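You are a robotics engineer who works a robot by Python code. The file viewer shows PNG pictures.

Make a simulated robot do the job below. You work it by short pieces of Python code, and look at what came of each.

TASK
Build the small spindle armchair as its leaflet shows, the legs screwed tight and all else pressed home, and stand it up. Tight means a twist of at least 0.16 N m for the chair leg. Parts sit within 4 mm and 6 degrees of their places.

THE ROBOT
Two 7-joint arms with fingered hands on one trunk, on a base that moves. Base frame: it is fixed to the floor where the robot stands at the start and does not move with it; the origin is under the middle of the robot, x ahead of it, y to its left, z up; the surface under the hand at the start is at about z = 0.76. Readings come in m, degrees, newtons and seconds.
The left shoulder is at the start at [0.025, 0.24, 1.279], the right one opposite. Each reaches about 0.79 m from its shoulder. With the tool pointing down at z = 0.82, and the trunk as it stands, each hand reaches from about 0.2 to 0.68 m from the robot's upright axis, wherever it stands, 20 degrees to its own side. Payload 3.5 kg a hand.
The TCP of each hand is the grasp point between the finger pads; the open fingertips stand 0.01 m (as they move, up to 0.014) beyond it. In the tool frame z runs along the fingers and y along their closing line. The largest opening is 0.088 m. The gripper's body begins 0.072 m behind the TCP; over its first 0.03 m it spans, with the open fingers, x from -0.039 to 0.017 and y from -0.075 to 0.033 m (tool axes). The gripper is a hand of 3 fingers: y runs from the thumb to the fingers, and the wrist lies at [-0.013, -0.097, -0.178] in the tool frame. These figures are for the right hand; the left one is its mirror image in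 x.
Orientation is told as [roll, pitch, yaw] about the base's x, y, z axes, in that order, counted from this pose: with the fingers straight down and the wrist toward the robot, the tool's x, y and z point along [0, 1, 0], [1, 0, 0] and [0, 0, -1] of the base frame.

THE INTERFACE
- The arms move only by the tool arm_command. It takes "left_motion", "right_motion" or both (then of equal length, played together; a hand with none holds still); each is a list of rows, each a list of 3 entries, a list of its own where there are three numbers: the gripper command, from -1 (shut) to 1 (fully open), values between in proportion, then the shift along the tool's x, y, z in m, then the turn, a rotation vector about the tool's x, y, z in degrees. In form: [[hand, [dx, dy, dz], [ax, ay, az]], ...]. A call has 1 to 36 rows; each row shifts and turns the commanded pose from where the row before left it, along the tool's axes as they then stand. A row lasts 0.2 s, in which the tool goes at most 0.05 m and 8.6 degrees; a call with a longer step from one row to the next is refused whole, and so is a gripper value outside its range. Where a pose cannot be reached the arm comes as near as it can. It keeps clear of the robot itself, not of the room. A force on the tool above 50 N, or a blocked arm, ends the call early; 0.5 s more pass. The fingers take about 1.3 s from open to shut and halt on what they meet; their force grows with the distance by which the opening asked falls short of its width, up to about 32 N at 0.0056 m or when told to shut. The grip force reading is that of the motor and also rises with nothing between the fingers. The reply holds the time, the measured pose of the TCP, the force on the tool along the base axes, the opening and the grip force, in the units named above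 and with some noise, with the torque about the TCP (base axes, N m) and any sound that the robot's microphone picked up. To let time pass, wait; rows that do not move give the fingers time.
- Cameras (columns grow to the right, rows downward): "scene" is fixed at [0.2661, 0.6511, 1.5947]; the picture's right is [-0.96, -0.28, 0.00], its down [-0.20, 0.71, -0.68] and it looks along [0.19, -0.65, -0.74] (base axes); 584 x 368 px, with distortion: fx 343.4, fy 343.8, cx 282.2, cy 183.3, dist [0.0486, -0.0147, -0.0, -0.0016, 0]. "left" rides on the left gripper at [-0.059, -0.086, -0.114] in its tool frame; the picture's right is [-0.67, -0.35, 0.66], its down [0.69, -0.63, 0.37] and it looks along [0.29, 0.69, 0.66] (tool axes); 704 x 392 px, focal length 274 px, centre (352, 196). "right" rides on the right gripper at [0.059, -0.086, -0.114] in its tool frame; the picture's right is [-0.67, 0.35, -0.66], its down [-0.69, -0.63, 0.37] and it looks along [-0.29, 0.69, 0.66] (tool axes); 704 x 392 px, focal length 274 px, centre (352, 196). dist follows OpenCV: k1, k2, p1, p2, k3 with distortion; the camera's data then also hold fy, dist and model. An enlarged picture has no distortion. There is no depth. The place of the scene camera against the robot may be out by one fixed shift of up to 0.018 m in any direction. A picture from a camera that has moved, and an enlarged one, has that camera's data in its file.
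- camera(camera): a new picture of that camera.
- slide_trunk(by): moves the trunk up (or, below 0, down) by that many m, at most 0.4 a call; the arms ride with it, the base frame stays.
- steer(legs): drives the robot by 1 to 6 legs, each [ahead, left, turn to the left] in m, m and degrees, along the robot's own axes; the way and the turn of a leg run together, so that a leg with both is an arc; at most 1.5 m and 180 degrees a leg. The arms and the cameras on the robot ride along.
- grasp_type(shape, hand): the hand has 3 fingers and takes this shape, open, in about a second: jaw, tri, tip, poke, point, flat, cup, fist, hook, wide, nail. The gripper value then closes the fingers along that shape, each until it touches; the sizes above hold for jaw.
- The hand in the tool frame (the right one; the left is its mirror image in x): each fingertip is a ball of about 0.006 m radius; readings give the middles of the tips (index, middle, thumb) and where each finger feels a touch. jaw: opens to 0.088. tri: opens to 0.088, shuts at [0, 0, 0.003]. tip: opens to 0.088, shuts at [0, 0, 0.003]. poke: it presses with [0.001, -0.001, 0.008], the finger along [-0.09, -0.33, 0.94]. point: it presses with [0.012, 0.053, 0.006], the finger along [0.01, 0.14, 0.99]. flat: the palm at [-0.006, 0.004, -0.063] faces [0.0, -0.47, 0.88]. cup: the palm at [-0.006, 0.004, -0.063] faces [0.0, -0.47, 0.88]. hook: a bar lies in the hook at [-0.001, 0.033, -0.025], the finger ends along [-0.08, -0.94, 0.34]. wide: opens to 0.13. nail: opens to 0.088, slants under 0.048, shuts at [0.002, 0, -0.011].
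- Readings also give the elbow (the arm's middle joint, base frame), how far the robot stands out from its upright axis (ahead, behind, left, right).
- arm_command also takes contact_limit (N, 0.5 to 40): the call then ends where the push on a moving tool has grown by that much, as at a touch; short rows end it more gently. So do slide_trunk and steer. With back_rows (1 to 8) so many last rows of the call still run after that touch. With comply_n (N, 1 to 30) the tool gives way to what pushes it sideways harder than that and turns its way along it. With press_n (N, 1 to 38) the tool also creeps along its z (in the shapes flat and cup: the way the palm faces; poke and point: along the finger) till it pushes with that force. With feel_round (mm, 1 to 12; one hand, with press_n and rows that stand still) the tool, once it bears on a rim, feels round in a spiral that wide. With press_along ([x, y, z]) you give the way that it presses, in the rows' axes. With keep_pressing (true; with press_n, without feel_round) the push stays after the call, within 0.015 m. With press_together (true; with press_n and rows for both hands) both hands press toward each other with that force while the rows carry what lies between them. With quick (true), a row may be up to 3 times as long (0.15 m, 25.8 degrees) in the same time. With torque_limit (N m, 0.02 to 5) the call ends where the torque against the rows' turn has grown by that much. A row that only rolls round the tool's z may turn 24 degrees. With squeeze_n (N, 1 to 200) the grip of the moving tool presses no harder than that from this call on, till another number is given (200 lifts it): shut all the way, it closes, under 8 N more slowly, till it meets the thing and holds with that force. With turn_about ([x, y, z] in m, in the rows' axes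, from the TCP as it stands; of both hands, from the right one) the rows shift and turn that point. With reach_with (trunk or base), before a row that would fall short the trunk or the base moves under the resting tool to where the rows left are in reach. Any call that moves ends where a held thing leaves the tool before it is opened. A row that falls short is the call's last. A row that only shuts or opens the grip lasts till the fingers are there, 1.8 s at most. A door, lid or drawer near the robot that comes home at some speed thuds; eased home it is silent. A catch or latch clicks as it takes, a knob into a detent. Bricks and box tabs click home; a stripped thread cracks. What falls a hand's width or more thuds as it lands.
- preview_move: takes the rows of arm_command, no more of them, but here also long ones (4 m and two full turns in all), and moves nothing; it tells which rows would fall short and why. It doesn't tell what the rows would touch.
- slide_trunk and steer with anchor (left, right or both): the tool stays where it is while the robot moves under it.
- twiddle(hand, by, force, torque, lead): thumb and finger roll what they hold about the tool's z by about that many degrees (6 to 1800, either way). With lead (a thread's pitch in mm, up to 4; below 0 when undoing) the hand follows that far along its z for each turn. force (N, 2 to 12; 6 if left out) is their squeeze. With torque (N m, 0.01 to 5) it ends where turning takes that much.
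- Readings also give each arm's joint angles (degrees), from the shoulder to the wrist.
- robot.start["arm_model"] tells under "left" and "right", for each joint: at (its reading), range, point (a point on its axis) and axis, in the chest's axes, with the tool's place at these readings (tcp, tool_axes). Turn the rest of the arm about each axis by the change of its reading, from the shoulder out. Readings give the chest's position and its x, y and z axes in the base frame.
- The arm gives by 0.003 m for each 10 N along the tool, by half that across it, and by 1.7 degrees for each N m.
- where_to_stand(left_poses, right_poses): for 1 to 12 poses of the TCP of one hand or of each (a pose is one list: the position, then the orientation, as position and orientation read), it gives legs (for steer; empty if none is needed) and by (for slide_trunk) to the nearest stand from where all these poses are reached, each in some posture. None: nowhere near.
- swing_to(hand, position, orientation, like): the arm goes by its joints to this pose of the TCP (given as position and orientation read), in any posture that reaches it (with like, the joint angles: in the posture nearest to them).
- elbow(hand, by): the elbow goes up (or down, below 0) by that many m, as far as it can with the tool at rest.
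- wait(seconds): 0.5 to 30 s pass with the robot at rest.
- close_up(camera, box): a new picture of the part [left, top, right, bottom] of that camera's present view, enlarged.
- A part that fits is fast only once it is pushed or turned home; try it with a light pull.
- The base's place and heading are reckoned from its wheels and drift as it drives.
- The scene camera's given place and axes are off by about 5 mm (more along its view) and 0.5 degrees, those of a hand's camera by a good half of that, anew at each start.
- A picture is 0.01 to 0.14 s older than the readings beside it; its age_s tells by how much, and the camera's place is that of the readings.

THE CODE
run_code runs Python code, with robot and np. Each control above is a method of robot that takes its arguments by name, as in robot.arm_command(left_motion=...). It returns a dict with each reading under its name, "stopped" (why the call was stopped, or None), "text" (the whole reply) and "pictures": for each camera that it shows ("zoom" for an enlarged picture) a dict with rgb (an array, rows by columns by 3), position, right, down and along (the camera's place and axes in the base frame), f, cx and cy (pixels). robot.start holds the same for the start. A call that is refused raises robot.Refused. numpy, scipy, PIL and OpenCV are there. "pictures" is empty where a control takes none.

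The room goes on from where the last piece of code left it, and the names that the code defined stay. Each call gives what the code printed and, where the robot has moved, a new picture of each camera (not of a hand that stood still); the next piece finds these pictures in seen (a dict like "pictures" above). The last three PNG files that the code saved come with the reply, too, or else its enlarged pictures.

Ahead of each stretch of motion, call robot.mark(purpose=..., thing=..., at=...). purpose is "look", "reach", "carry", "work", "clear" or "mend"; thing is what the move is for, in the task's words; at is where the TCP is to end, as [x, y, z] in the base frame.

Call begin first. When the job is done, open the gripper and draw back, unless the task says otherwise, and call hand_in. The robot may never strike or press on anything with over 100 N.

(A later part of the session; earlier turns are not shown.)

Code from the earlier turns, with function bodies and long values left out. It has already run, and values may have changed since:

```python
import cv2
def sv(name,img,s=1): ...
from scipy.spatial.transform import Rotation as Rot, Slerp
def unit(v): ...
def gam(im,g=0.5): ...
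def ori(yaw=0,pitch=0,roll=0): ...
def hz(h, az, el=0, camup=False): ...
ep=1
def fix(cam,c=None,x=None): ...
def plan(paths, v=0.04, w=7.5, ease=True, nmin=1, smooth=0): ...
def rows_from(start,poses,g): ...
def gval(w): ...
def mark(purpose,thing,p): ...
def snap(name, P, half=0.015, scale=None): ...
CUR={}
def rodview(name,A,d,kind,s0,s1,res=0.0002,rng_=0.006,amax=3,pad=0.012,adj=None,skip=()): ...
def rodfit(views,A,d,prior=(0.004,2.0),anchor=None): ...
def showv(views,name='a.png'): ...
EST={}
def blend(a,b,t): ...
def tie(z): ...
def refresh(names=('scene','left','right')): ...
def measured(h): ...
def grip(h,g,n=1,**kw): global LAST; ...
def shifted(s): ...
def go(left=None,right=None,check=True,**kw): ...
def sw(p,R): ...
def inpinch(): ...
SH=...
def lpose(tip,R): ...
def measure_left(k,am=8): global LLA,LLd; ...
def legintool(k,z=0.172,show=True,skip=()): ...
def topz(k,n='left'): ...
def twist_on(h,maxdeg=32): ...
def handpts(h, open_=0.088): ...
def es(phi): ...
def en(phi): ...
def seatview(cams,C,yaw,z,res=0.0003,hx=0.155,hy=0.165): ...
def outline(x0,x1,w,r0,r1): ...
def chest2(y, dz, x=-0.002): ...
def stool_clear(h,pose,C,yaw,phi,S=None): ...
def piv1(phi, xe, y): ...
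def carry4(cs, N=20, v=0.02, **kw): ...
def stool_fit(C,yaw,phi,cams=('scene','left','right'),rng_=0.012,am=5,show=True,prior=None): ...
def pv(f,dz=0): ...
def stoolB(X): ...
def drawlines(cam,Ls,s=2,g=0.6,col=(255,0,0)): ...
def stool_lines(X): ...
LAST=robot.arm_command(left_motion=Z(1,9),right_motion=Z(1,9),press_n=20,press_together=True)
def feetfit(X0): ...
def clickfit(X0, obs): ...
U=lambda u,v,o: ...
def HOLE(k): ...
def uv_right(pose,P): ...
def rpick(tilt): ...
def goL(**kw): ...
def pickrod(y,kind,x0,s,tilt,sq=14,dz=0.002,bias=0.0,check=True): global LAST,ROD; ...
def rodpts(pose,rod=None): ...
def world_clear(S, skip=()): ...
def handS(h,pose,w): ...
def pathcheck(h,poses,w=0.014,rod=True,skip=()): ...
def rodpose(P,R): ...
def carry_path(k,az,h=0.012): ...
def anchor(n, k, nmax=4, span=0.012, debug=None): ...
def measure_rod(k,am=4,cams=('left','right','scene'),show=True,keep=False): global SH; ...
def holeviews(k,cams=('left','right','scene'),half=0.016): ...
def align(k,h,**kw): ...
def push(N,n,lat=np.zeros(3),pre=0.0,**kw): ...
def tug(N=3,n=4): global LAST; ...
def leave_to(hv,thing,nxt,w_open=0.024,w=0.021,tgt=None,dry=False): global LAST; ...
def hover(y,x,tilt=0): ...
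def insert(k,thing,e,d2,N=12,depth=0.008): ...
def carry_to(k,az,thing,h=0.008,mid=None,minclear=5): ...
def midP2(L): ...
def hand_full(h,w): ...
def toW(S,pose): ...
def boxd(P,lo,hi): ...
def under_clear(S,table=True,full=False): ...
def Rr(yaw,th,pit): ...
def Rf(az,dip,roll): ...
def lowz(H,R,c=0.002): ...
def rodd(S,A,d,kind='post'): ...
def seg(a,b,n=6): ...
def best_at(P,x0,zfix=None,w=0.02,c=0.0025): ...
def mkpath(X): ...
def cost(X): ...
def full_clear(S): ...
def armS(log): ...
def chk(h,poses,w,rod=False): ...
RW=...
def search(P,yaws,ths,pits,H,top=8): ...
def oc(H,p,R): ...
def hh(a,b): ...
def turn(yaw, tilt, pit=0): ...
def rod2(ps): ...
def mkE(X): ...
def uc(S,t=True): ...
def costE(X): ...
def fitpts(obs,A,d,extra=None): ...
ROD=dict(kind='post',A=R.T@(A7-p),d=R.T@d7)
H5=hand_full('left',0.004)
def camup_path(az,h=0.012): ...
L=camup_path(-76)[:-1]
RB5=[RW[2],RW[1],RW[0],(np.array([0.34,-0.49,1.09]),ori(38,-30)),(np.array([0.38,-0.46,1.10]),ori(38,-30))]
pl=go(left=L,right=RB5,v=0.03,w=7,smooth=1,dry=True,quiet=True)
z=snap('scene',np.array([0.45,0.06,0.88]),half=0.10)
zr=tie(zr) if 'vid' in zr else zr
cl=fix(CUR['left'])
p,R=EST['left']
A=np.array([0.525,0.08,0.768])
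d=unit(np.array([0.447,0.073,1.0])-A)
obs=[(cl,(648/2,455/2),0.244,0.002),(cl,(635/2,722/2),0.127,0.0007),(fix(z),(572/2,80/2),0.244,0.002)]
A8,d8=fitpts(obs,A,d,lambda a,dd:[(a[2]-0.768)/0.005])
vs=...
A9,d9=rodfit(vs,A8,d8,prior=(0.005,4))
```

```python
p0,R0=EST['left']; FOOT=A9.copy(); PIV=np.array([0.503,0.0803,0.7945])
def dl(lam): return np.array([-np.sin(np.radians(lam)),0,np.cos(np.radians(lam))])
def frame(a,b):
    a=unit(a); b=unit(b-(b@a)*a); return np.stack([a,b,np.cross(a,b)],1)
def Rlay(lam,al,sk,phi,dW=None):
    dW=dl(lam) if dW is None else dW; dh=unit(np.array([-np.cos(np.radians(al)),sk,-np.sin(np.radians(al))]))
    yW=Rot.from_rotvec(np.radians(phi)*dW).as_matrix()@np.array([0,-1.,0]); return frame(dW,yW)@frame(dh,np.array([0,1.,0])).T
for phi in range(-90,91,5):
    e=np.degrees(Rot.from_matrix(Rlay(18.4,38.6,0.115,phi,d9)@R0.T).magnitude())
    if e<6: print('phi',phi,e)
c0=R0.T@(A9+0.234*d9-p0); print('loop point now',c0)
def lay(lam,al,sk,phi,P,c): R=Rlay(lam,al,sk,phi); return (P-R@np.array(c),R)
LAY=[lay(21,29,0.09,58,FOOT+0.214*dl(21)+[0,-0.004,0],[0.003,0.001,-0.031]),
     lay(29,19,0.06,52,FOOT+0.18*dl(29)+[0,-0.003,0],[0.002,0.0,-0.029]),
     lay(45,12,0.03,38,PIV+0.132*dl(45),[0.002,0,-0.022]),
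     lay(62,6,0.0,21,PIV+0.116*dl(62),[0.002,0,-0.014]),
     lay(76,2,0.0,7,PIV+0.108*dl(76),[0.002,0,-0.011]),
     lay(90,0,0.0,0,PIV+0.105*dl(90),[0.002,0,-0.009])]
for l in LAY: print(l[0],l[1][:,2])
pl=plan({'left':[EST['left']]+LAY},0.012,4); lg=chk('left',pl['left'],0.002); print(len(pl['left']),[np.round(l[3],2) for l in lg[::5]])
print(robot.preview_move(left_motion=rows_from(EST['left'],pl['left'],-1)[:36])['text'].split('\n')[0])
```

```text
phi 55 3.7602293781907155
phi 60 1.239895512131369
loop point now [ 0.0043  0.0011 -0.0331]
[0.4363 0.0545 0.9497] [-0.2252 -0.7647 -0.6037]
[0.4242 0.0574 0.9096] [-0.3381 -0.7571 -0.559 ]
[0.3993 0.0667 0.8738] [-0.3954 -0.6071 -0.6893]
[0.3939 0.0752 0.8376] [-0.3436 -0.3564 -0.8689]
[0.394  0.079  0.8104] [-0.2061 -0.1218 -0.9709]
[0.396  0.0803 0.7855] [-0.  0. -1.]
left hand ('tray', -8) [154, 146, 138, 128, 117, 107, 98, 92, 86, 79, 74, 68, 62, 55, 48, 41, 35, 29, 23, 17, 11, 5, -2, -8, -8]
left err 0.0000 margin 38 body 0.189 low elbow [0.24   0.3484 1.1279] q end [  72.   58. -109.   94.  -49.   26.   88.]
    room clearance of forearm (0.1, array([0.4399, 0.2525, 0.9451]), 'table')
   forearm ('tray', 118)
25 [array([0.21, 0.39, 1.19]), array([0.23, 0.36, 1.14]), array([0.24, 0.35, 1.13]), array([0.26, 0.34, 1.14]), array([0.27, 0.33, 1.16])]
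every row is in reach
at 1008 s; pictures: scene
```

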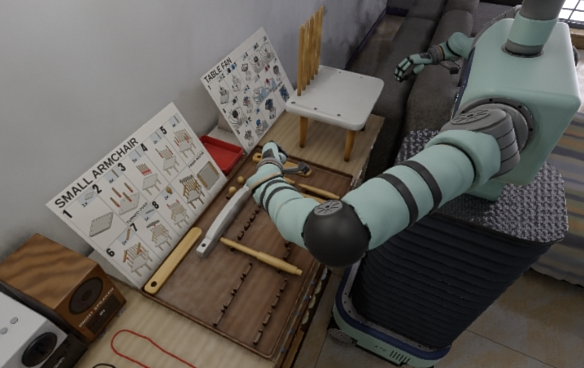

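```python
mark('mend','back post',LAY[-1][0])
goL(left=LAY[:2],v=0.008,w=3,contact_limit=2,hold=1); print(LAST['left_fingertips'])
refresh(); p,R=EST['left']; A=FOOT; d=dl(29)
vs=[rodview('left',A,d,'post',0.06,0.244,rng_=0.01,amax=5,skip=[(0.14,0.2)]),rodview('right',A,d,'post',0.03,0.15,rng_=0.012,amax=5)]
showv([v for v in vs if v]); sv('b.png',drawlines(CUR['left'],[np.array([A,A+0.246*d])],s=2))
```

```text
t 1010.9 stopped: None | trunk [-0.283, 0.172]
  left T [0.4231 0.0583 0.9096] rpy [-51.6 -25.8 -43.2] F [ 0.3 -0.1 -0.5] M [-0.01  0.02  0.  ] w 0.0 grip 22.9 q [54, 64, -84, 84, -8, 59, 81]
   off target left [-0.9  0.7 -0.2] mm [-0.1 -0.2 -0.2] elbow [0.2254 0.3615 1.1321]
[[-0.0051, -0.0025, 0.0016], [0.0074, 0.0016, 0.0018], [0.0017, 0.002, -0.0008]]
at 1011 s; pictures: scene, left, a.png, b.png
```

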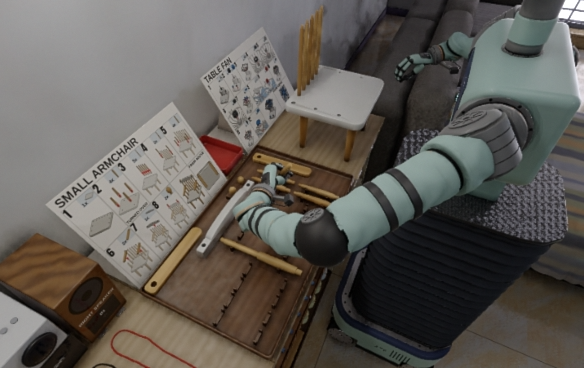

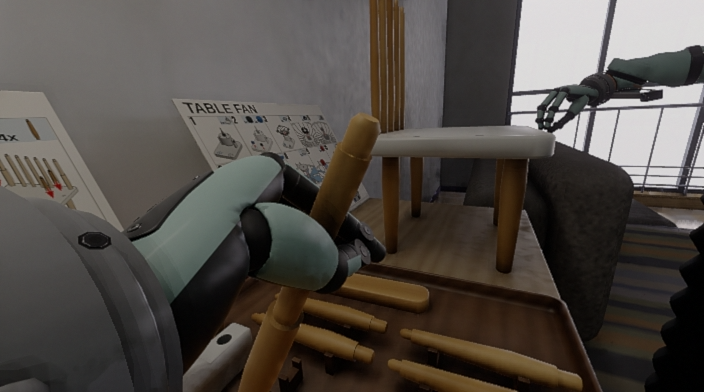

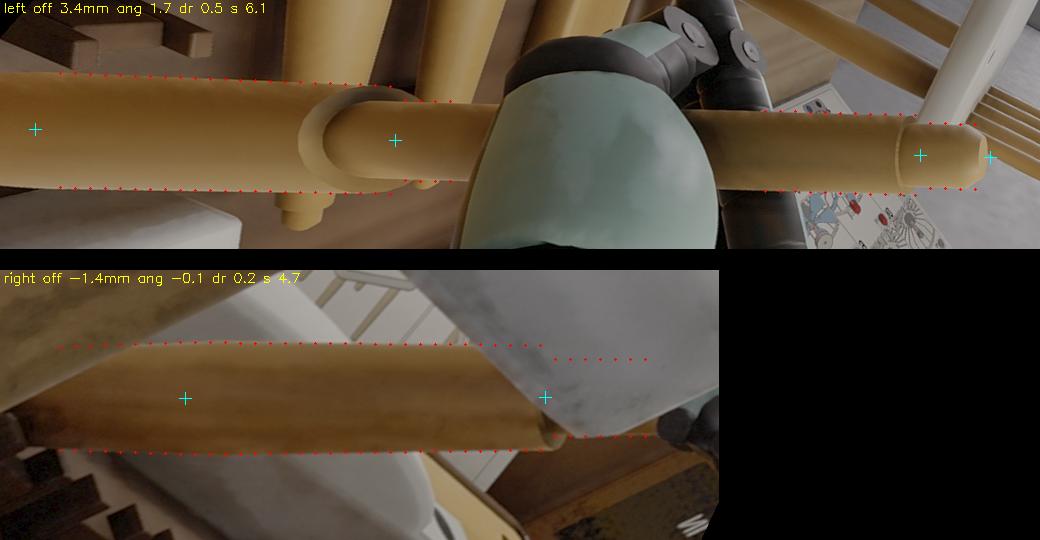

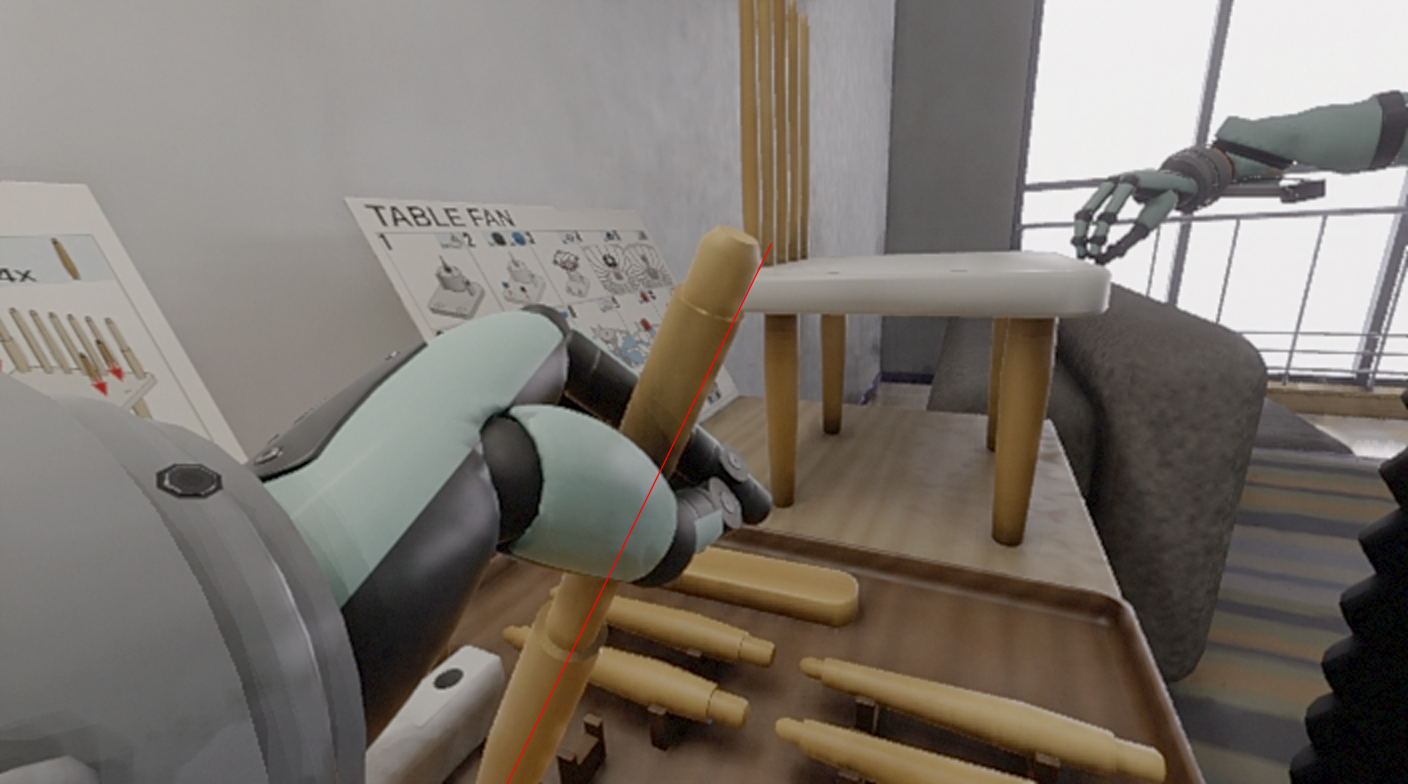

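```python
goL(left=LAY[2:5],v=0.008,w=3.5,contact_limit=2,hold=1); print(LAST['left_fingertips'])
refresh(); p,R=EST['left']; d=dl(77); A=PIV-0.04*d
vs=[rodview('left',A,d,'post',0.03,0.244,rng_=0.01,amax=5,skip=[(0.1,0.17)]),rodview('scene',A,d,'post',0.003,0.243,rng_=0.012,amax=5,skip=[(0.06,0.2)]),rodview('right',A,d,'post',0.03,0.24,rng_=0.012,amax=5,skip=[(0.12,0.17)])]
showv([v for v in vs if v]); sv('b.png',drawlines(CUR['left'],[np.array([A,A+0.246*d])],s=2))
```

```text
t 1015.8 stopped: None | trunk [-0.283, 0.172]
  left T [0.3938 0.0796 0.8098] rpy [-12.3  -6.5 -88.6] F [-0.6  0.4 -0.3] M [ 0.01 -0.02 -0.02] w 0.0 grip 22.7 q [69, 59, -102, 86, -43, 48, 79]
   off target left [-0.   0.6  0.2] mm [ 0.3  0.2 -0.3] elbow [0.2689 0.3247 1.1641]
[[-0.0051, -0.0025, 0.0016], [0.0074, 0.0016, 0.0018], [0.0017, 0.002, -0.0008]]
at 1016 s; pictures: scene, left, a.png, b.png
```

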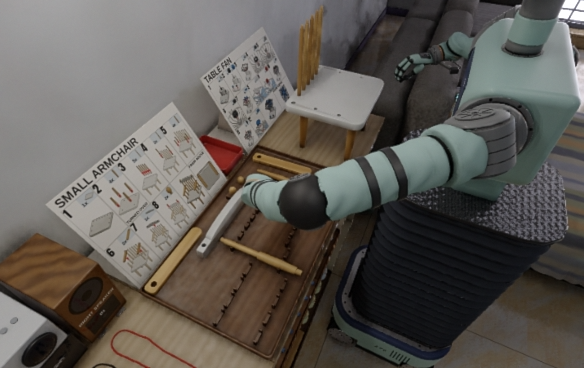

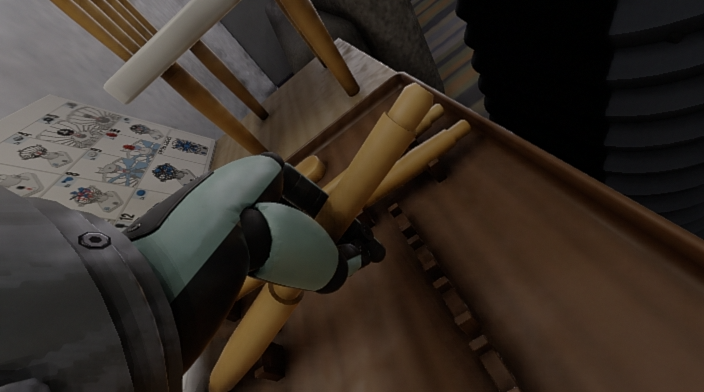

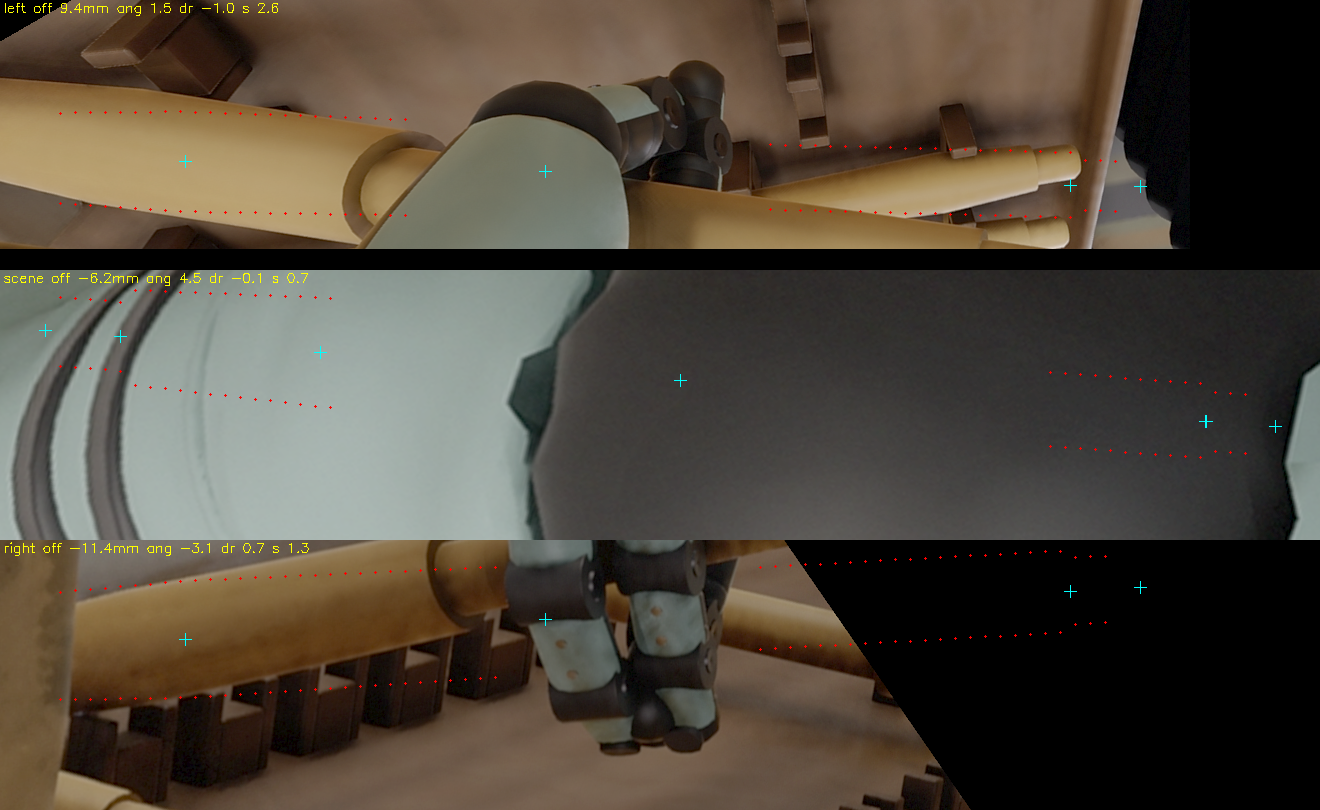

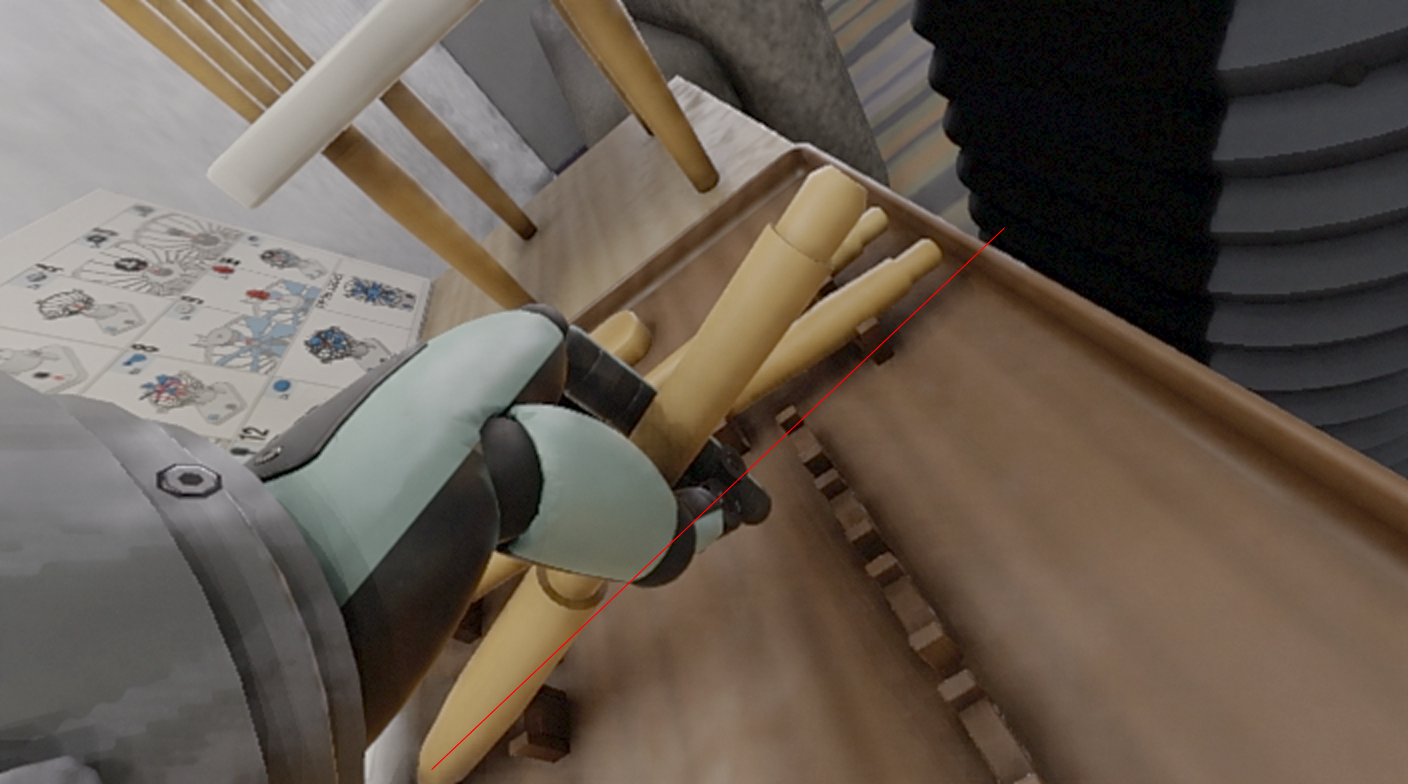

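```python
t=(np.array([0.397,0.080,0.7845]),Rr(0,0,-1))
goL(left=[t],gl=lambda u:gval(0.002+0.004*u),v=0.005,w=3,contact_limit=2,hold=1); print(LAST['left_fingertips'])
refresh(); A=np.array([0.5455,0.0800,0.793]); d=unit(np.array([-1,0,0.0]))
vs=[rodview('left',A,d,'post',0.03,0.244,rng_=0.01,amax=5,skip=[(0.1,0.17)]),rodview('right',A,d,'post',0.06,0.24,rng_=0.012,amax=5,skip=[(0.12,0.175)])]
showv([v for v in vs if v]); print(rodfit(vs,A,d,prior=(0.01,5)))
```

```text
t 1017.6 stopped: None | trunk [-0.283, 0.172]
  left T [0.3968 0.0795 0.7838] rpy [  1.   -0.4 -89.8] F [-0.5 -0.8 -0.2] M [-0.02 -0.    0.  ] w 0.0061 grip 0.1 q [72, 59, -108, 95, -50, 25, 89]
   off target left [-0.2 -1.   1.3] mm [-0.4  0.   0.2] elbow [0.2719 0.3238 1.1711]
[[-0.005, 0.0095, 0.0029], [0.0091, 0.0092, 0.0032], [0.0002, -0.009, 0.0025]]
(array([0.5454, 0.0826, 0.7972]), array([-0.9993, -0.0344, -0.0118]))
at 1018 s; pictures: scene, left, a.png
```

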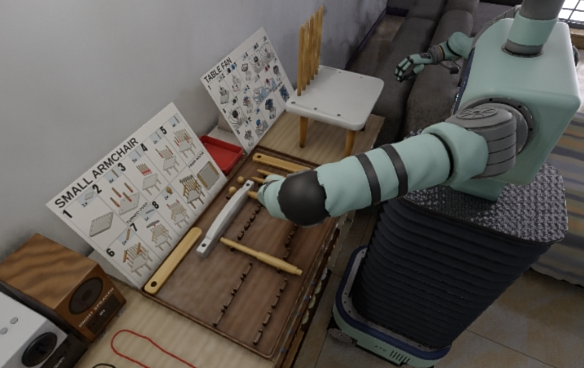

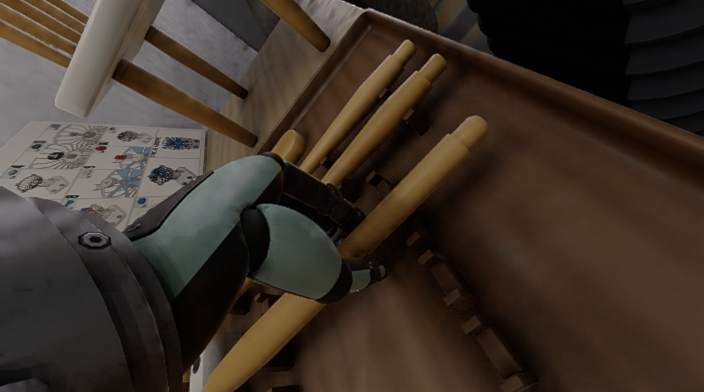

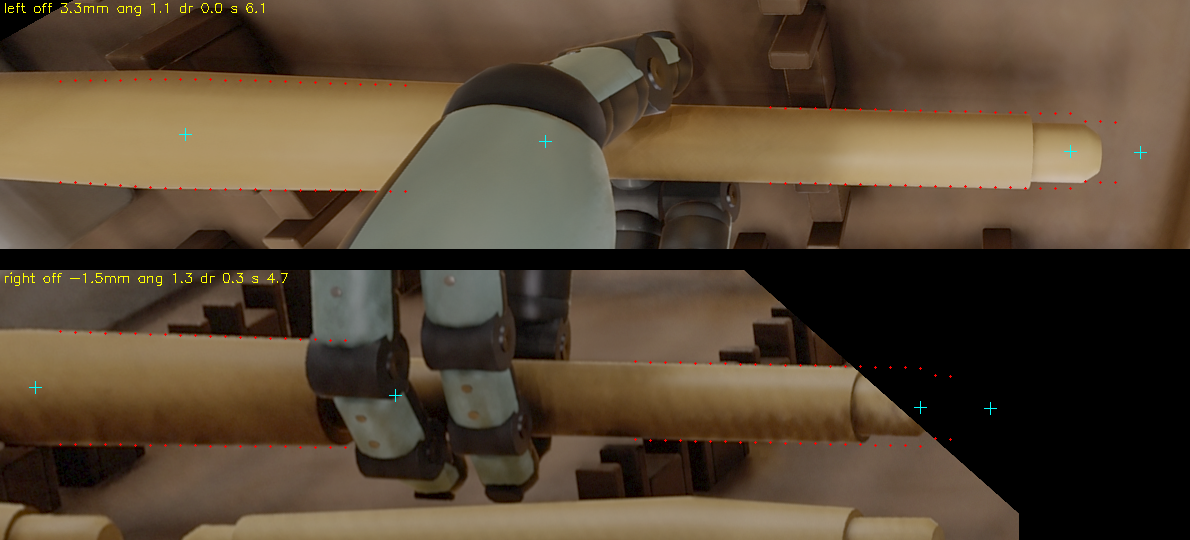

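```python
p,R=EST['left']
go(left=[(p+[0,0.002,-0.002],R)],gl=lambda u:gval(0.006+0.022*u**2),nmin=5,hold=1,quiet=True)
tg=np.array([0.5535-0.106,0.080,0.7935]); Rg=Rr(0,0,-2.8)
goL(left=[(tg+[-0.015,0,-0.003],Rg),(tg+[0,0,0.001],Rg)],v=0.01,w=3,contact_limit=2.5,hold=1); print(LAST['left_fingertips'])
refresh(); A=np.array([0.5535,0.0800,0.797]); d=unit(np.array([-1,0,-0.05])); p,R=EST['left']
vs=[rodview('left',A,d,'post',0.02,0.244,rng_=0.008,amax=3,skip=[(0.055,0.135)]),rodview('right',A,d,'post',0.06,0.23,rng_=0.008,amax=3,skip=[(0.085,0.135)]),rodview('scene',A,d,'post',0.003,0.243,rng_=0.008,amax=3,skip=[(0.02,0.17)])]
showv([v for v in vs if v]); A6,d6=rodfit([v for v in vs if v and v['score']>3.5],A,d,prior=(0.01,5)); print(A6,d6); s=(p-A6)@d6; print('s',s,'in hand',R.T@(A6+s*d6-p),R.T@d6)
print([ (v['name'],round(v['score'],1),round(((A6+s*d6-v['C'])@v['N'])*1000,1)) for v in vs if v])
```

```text
t 1022.1 stopped: None | trunk [-0.283, 0.172]
  left T [0.4485 0.0815 0.7931] rpy [  2.7   0.3 -89.8] F [-0.7  0.1  0.6] M [ 0.01 -0.04  0.03] w 0.0285 grip 0.1 q [72, 55, -105, 85, -49, 33, 84]
   off target left [ 1.2  0.4 -0.9] mm [0.3 0.1 0.2] elbow [0.2819 0.3093 1.1642]
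[[-0.0041, 0.0201, 0.0034], [0.0089, 0.0198, 0.0038], [-0.0008, -0.0215, 0.0022]]
[0.5533 0.0825 0.7997] [-0.9976 -0.0101 -0.0692]
s 0.10481646027472512 in hand [ 0.     -0.0011  0.0012] [-0.9997  0.0077  0.022 ]
[('left', np.float64(7.2), np.float64(-0.0)), ('right', np.float64(5.0), np.float64(-0.0)), ('scene', np.float64(2.6), np.float64(3.7))]
at 1022 s; pictures: scene, left, a.png
```

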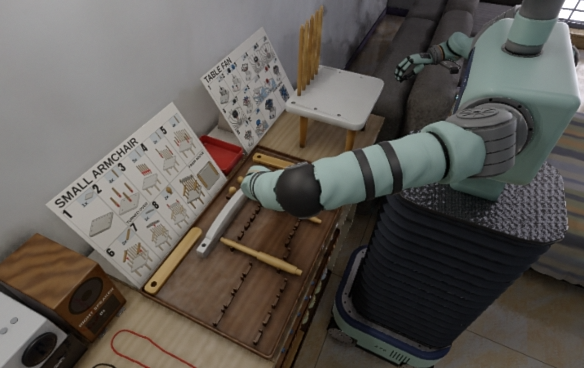

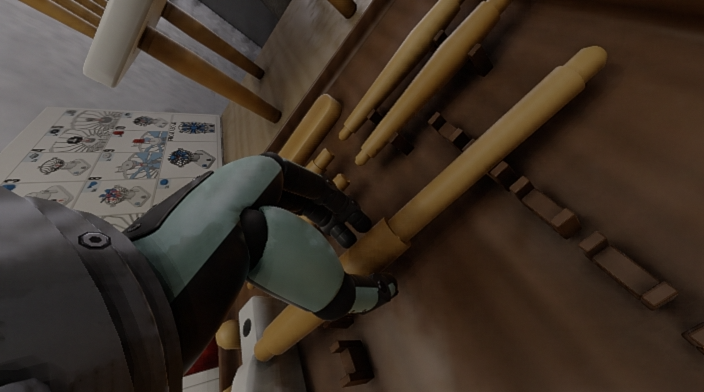

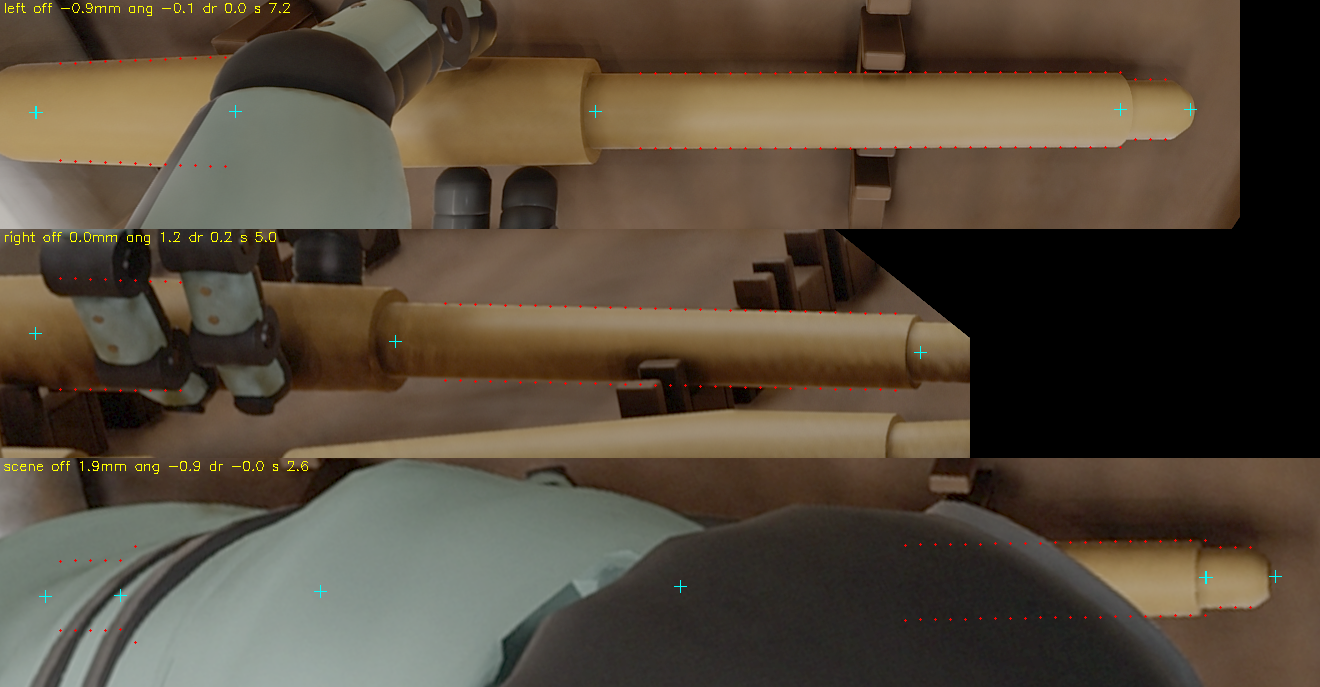

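```python
grip('left',-1,n=2,squeeze_n=15); EST['left']=measured('left')
refresh(); p,R=EST['left']
vs=[rodview('left',A6,d6,'post',0.02,0.244,rng_=0.008,amax=5,skip=[(0.055,0.135)]),rodview('right',A6,d6,'post',0.06,0.23,rng_=0.008,amax=5,skip=[(0.085,0.135)])]
showv(vs); A7,d7=rodfit(vs,A6,d6,prior=(0.01,5)); s=(p-A7)@d7; print('s',s,'in hand',R.T@(A7+s*d7-p),R.T@d7); ROD=dict(kind='post',A=R.T@(A7-p),d=R.T@d7)
```

```text
t 1023.4 stopped: None | trunk [-0.283, 0.172]
  left T [0.4483 0.0814 0.7927] rpy [  2.7   0.3 -89.8] F [ 0.1 -1.5 -0.1] mean [-0.06 -0.77 -0.17] M [ 0.04  0.03 -0.03] w 0.0155 grip 14.7 q [72, 55, -105, 85, -49, 33, 84]
     touch [[-0.0048, 0.0083, 0.0026], [0.0101, 0.0091, 0.0029], [-0.0001, -0.013, 0.0019]]
     tips [[-0.0045, 0.0121, 0.0025], [0.0107, 0.0124, 0.0038], [-0.0008, -0.0157, 0.0021]]
s 0.10500240976344614 in hand [ 0.     -0.0019  0.0006] [-0.9997 -0.0082  0.0229]
at 1023 s; pictures: scene, left, a.png
```

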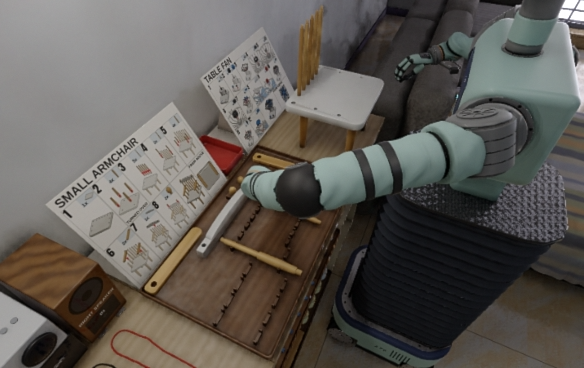

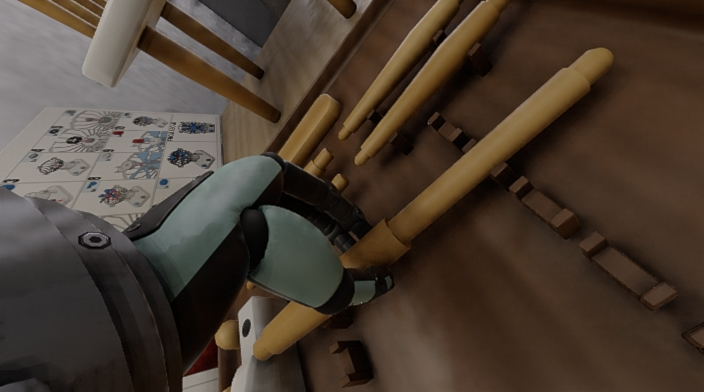

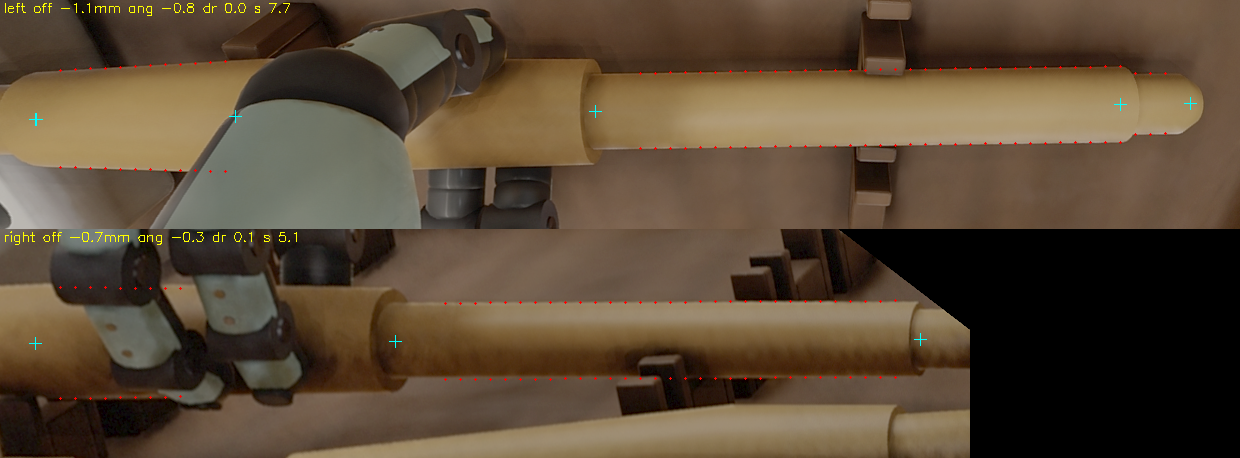

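```python
def camup_path(az,h=0.012):
    p,R=EST['left']; t=rodpose(HOLE('hP1')+[0,0,h],hz('left',az,camup=True)); up=(p+[-0.015,0,0.04],R)
    pre=(t[0]-0.04*t[1][:,2]+[0,0,0.03],t[1])
    m1=blend(up,pre,0.4); m1[0][:]=[0.43,0.07,0.92]; m2=blend(up,pre,0.88); m2[0][:]=[0.45,0.03,1.0]; m3=blend(up,pre,1); m3[0][:]=[0.475,-0.08,1.10]
    return [up,m1,m2,m3,pre,t]
for az in (-50,-60):
    L=camup_path(az); pl=plan({'left':[EST['left']]+L},0.03,7,smooth=1); print('az',az,len(pl['left']),L[-1][0])
    lg=chk('left',pl['left'],0.016); print('   rod',[full_clear(rod2(ps))[1] for ps in pl['left']])
    t=L[-1]; print('   home, opening',[world_clear(toW(hand_full('left',w),(t[0]-[0,0,0.027],t[1]))) for w in (0.016,0.028)])
    print('  ',robot.preview_move(left_motion=rows_from(EST['left'],pl['left'],-1)[:36])['text'].split('\n')[0])
    C=fix(CUR['scene'])['position']; S=np.r_[toW(H5,t),armS(lg)[-1]]; vis=[]
    for s in np.arange(-0.012,0.246,0.02):
        P=HOLE('hP1')+[0,0,0.012+s]; u=unit(C-P); w=S[:,:3]-P; tt=np.clip(w@u,0,None); vis.append(round((np.linalg.norm(w-tt[:,None]*u,axis=1)-S[:,3]).min()*1000))
    print('   scene sight margins',vis)
LC=camup_path(-55); RB3=[RW[0],(np.array([0.34,-0.49,1.09]),ori(38,-30)),(np.array([0.38,-0.46,1.10]),ori(38,-30))]
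pl=plan({'left':[EST['left']]+LC[:3],'right':[EST['right']]+RB3},0.025,7,smooth=1); chk('right',pl['right'],0.003)
mark('carry','back post',LC[-1][0])
goL(left=LC[:3],right=RB3,v=0.025,w=7,smooth=1,hold=1); print(LAST['left_fingertips'])
```

```text
az -50 31 [ 0.5295 -0.1984  1.0759]
left hand ('tray', 15) [15, 35, 48, 57, 66, 75, 85, 94, 104, 113, 121, 126, 132, 138, 145, 152, 157, 157, 159, 164, 175, 173, 162, 156, 154, 141, 113, 84, 57, 36, 23]
left err 0.0000 margin 3 body -0.036 low elbow [0.0351 0.1382 0.9041] q end [ 19. -20. -26.  99. -35. -39. 129.]
    room clearance of forearm (0.133, array([0.3129, 0.1994, 0.9777]), 'table')
   forearm ('seat', 70)
   rod [8, 28, 47, 55, 61, 65, 69, 72, 75, 77, 79, 80, 81, 82, 83, 85, 88, 91, 94, 95, 102, 118, 137, 129, 107, 84, 62, 42, 26, 14, 5]
   home, opening [('hS1', 23), ('hS1', 21)]
   every row is in reach
   scene sight margins [16, 3, -4, -14, -7, 3, 1, 12, 31, 50, 70, 90, 110]
az -60 30 [ 0.5298 -0.1986  1.0759]
left hand ('tray', 15) [15, 35, 48, 58, 68, 78, 88, 98, 108, 118, 124, 130, 136, 143, 151, 158, 163, 164, 167, 177, 176, 165, 158, 156, 145, 117, 88, 60, 39, 25]
left err 0.0001 margin 3 body -0.019 low elbow [0.0793 0.1264 0.9076] q end [ 19. -20. -20. 101.  -6. -34. 100.]
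    room clearance of forearm (0.139, array([0.3269, 0.2061, 0.9842]), 'table')
   forearm ('seat', 89)
   rod [8, 29, 47, 55, 60, 65, 68, 71, 74, 76, 78, 78, 80, 81, 84, 86, 90, 93, 94, 100, 116, 135, 131, 109, 86, 64, 44, 27, 15, 5]
   home, opening [('hS1', 25), ('hS1', 24)]
   every row is in reach
   scene sight margins [15, 0, -9, -12, -5, 4, 1, 12, 31, 50, 70, 90, 110]
right hand ('seat_', 37) [37, 46, 63, 80, 90, 95, 98, 101, 105, 109, 114, 118, 121, 122, 122, 123, 123, 124, 125, 126, 127, 127, 128]
right err 0.0002 margin 16 body 0.190 low elbow [-0.1574 -0.5622  1.0964] q end [-43.  86.  42. 124. 139. -31. -38.]
    room clearance of forearm (0.142, array([ 0.1213, -0.6231,  1.0616]), 'sofa')
   forearm ('seat', 212)
t 1028.5 stopped: None | trunk [-0.283, 0.172]
  left T [0.4486 0.0311 1.0009] rpy [-84.1 -10.7  23.1] F [ 0.4 -0.3 -1. ] M [-0.02 -0.    0.02] w 0.0148 grip 15.5 q [0, 32, -17, 122, 31, -15, 85]
     touch [[-0.0063, 0.0084, 0.0032], [0.0092, 0.008, 0.003], [-0.0003, -0.0125, 0.0013]]
  right T [ 0.3797 -0.4592  1.0964] rpy [  0.1 -29.9  37.8] F [ 0.  -0.2  0.2] M [-0.01 -0.04 -0.02] w 0.0028 grip 0.0 q [-37, 82, 40, 125, 132, -35, -29]
   off target left [-1.7  0.5  1.5] mm [-0.1 -0.1 -0.2] elbow [0.0352 0.2838 0.9421]
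   off target right [ 0.1  0.8 -1.8] mm [ 0.1  0.1 -0.1] elbow [-0.0304 -0.6478  1.1977]
[[-0.0051, 0.0121, 0.0025], [0.0085, 0.0118, 0.0027], [-0.0008, -0.0157, 0.0021]]
at 1029 s; pictures: scene, right, left
```

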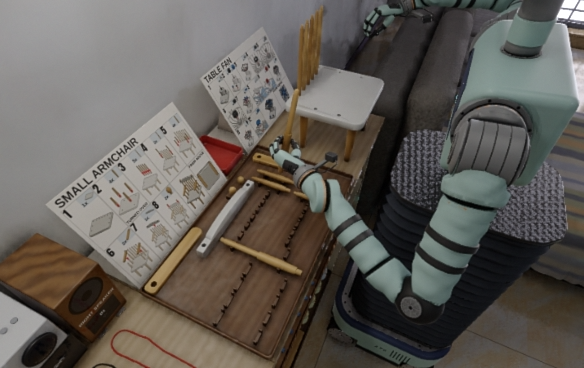

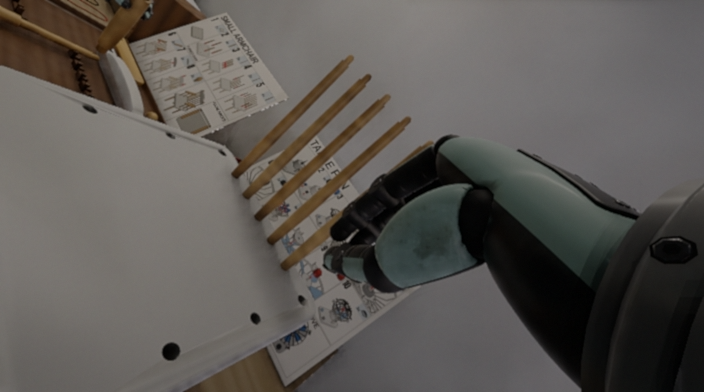

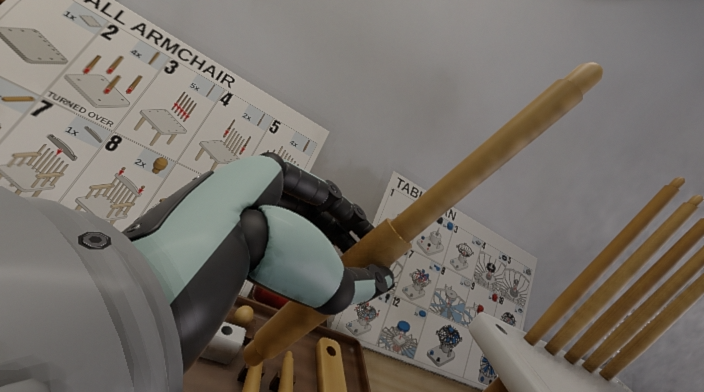

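```python
refresh(); p,R=EST['left']; A=p+R@ROD['A']; d=R@ROD['d']
vs=[rodview('left',A,d,'post',0.01,0.244,rng_=0.008,amax=6,skip=[(0.055,0.135)]),rodview('scene',A,d,'post',0.125,0.243,rng_=0.008,amax=6)]
A7,d7=rodfit(vs,A,d,prior=(0.003,5)); s=(p-A7)@d7; print([v['score'] for v in vs],'s',s,'in hand',R.T@(A7+s*d7-p),R.T@d7); ROD=dict(kind='post',A=R.T@(A7-p),d=R.T@d7)
t=rodpose(HOLE('hP1')+[0,0,0.012],hz('left',-60,camup=True)); pre=(t[0]-0.04*t[1][:,2]+[0,0,0.03],t[1]); m3=(np.array([0.48,-0.07,1.10]),t[1])
L=[m3,pre,t]; pl=plan({'left':[EST['left']]+L},0.025,6,smooth=1); chk('left',pl['left'],0.016); print('   rod',[full_clear(rod2(ps))[1] for ps in pl['left']])
goL(left=L,v=0.025,w=6,smooth=1,hold=1); print(LAST['left_fingertips'])
def measure2(k,spec,am=4,keep=False,rng_=0.007):
    # spec: {camera:(s0,s1,skips)}
    refresh(tuple(spec)); p,R=EST['left']; kind=ROD['kind']; A=p+R@ROD['A']; d=R@ROD['d']; msg=''
    for n in spec:
        if keep and n!='left': continue
        SH[n],js=anchor(n,k); msg+=f" {n}:{np.round(SH[n]*1000,1)}{js}"
    A=A+SH['left']; lo=0.003 if A[2]>HOLE(k)[2]-0.002 else HOLE(k)[2]-A[2]+0.008; vs=[]
    for n,(s0,s1,sk) in spec.items():
        v=rodview(n,A,d,kind,max(s0,lo),s1,adj=shifted(SH[n]),amax=am,rng_=rng_,skip=sk)
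        if v: v['sig']={'left':0.0004,'right':0.0004,'scene':0.0007}[n]; vs.append(v)
    showv(vs); ok=[v for v in vs if v['score']>3.0]; A2,d2=rodfit(ok,A,d,prior=(0.005,4))
    ROD['A'],ROD['d']=R.T@(A2-SH['left']-p),R.T@d2; e=A2-HOLE(k)
    print(msg); print('   tilt',np.round(np.degrees(d2[:2]),1),'end - hole mm',np.round(e*1000,1),'in hand',ROD['A'],ROD['d'],[(v['name'][0],round(float(v['score']),1),round(float(((A2-v['C'])@v['N'])*1000),1)) for v in vs])
    return e,d2,{v['name'] for v in ok}
SPEC={'left':(0.003,0.24,[(0.055,0.135)]),'right':(0.003,0.22,[(0.08,0.13)]),'scene':(0.003,0.24,[(0.02,0.135)])}
e,d2,ok=measure2('hP1',SPEC); holeviews('hP1')
```

```text
[np.float64(6.137530326843262), np.float64(5.761094570159912)] s 0.10495254130183815 in hand [-0.     -0.0028  0.0003] [-0.9965  0.0231  0.08  ]
left hand ('hS1_', 25) [177, 179, 170, 165, 162, 161, 147, 123, 99, 76, 54, 36, 25]
left err 0.0002 margin 3 body -0.023 low elbow [0.0731 0.1465 0.903 ] q end [ 19. -20. -20. 100.  -7. -27.  98.]
    room clearance of forearm (0.143, array([0.2423, 0.1681, 0.9855]), 'table')
   forearm ('seat', 81)
   rod [105, 117, 133, 145, 128, 109, 90, 71, 52, 36, 22, 12, 5]
t 1031.7 stopped: None | trunk [-0.283, 0.172]
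  left T [ 0.531  -0.1997  1.0735] rpy [-94.8  -1.5  30.1] F [-0.2 -0.   0. ] M [ 0.02  0.01 -0.01] w 0.0148 grip 14.9 q [26, -5, -31, 100, -24, -35, 136]
     touch [[-0.0059, 0.0079, 0.0028], [0.0098, 0.0081, 0.0019], [-0.0006, -0.0126, 0.002]]
   off target left [-0.4 -0.8 -1.7] mm [-0.  -0.2  0.1] elbow [0.1553 0.0784 0.9345]
[[-0.0051, 0.0121, 0.0025], [0.0091, 0.0111, 0.003], [-0.0008, -0.0157, 0.0021]]
 left:[ 0.9 -2.6  1.6]['P1'] right:[-0.3 -0.9  0.9]['P1', 'A1', 'A2', 'P2'] scene:[-0.1  0.3 -0.4]['P1']
   tilt [ 2.4 -3.1] end - hole mm [-4.4  2.8 12.2] in hand [ 0.1035 -0.0066 -0.0161] [-0.9881  0.0358  0.1497] [('l', 6.9, -0.1), ('r', 7.3, 0.1), ('s', 6.4, 0.4)]
at 1032 s; pictures: scene, left, a.png, b.png
```

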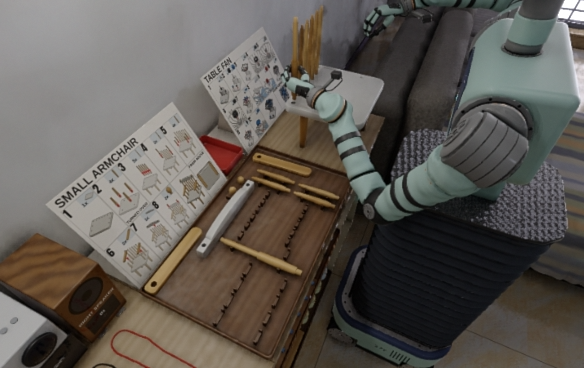

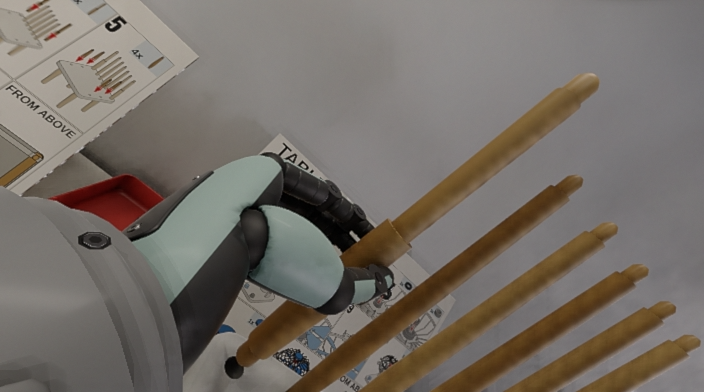

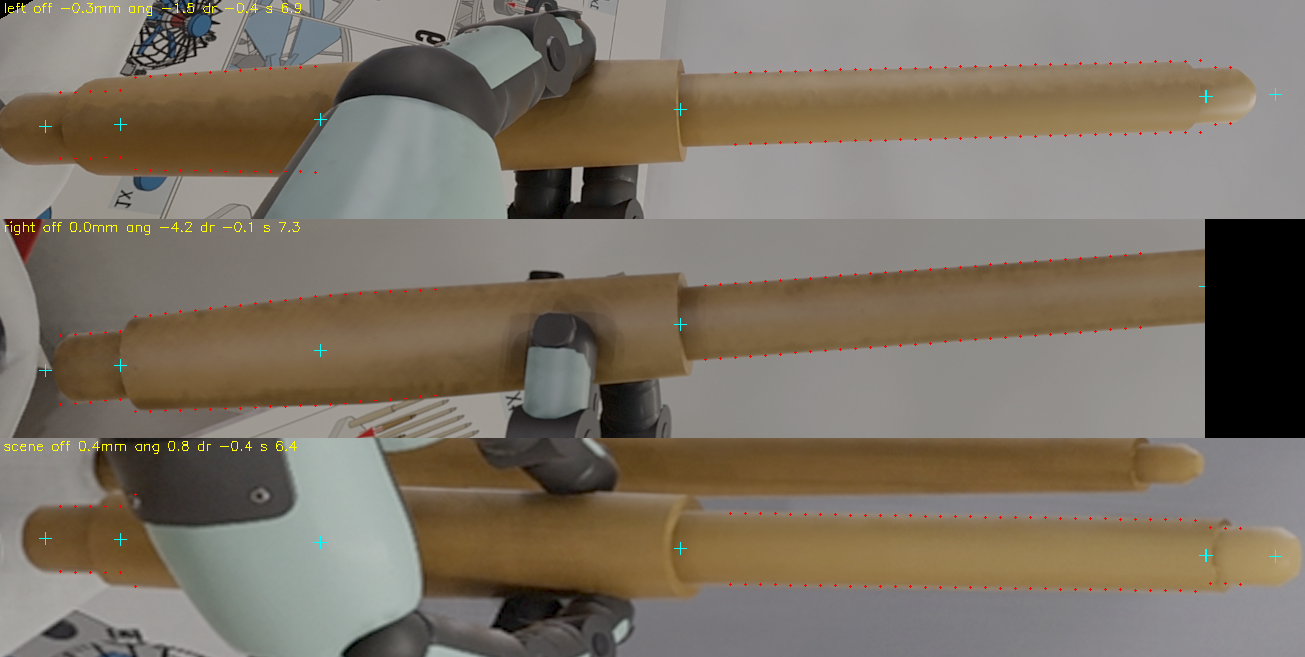

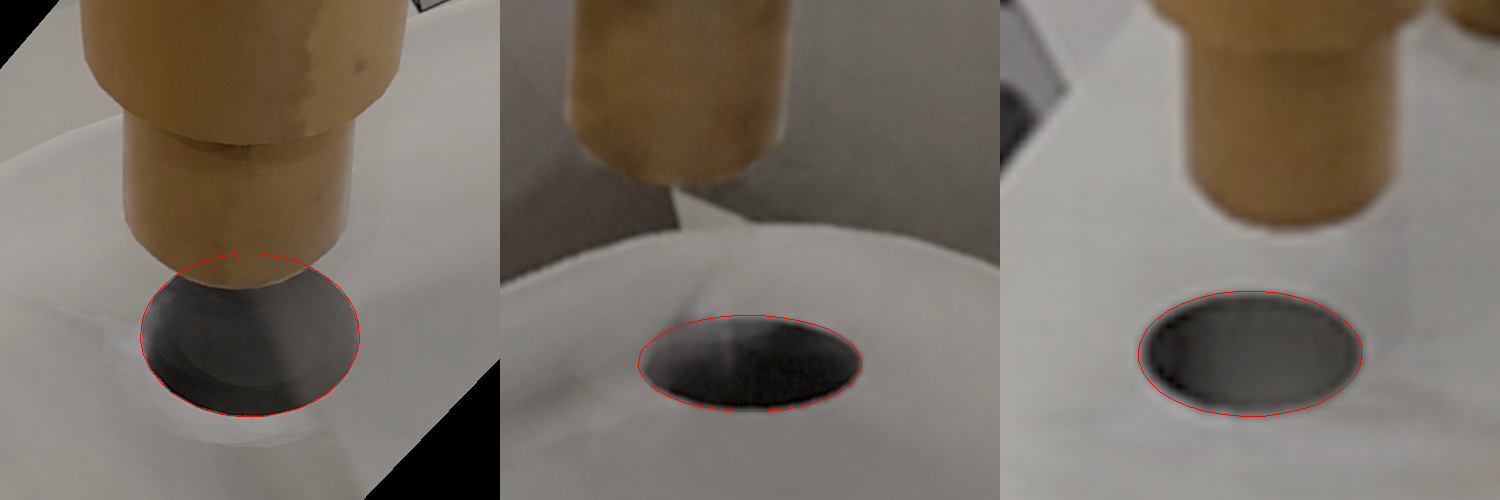

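```python
def align2(k,h,spec):
    t=rodpose(HOLE(k)-SH['left']+[0,0,h],EST['left'][1]); go(left=[t],v=0.008,w=2,hold=1,quiet=True); r=measure2(k,spec,am=3,keep=True); holeviews(k); return r
e,d2,ok=align2('hP1',0.005,SPEC); print(LAST['left_touch'],LAST['left_gripper_width'])
```

```text
left:[ 0.7 -2.2  1.6]['P1']
   tilt [ 0.2 -0.3] end - hole mm [0.2 1.5 5.6] in hand [ 0.1034 -0.0063 -0.0168] [-0.9872  0.035   0.1557] [('l', 8.4, 0.0), ('r', 7.4, 0.0), ('s', 6.5, -0.0)]
[[-0.0058, 0.0086, 0.0025], [0.0095, 0.0081, 0.0012], [0.0002, -0.013, 0.0019]] 0.0148
at 1033 s; pictures: scene, left, a.png, b.png
```

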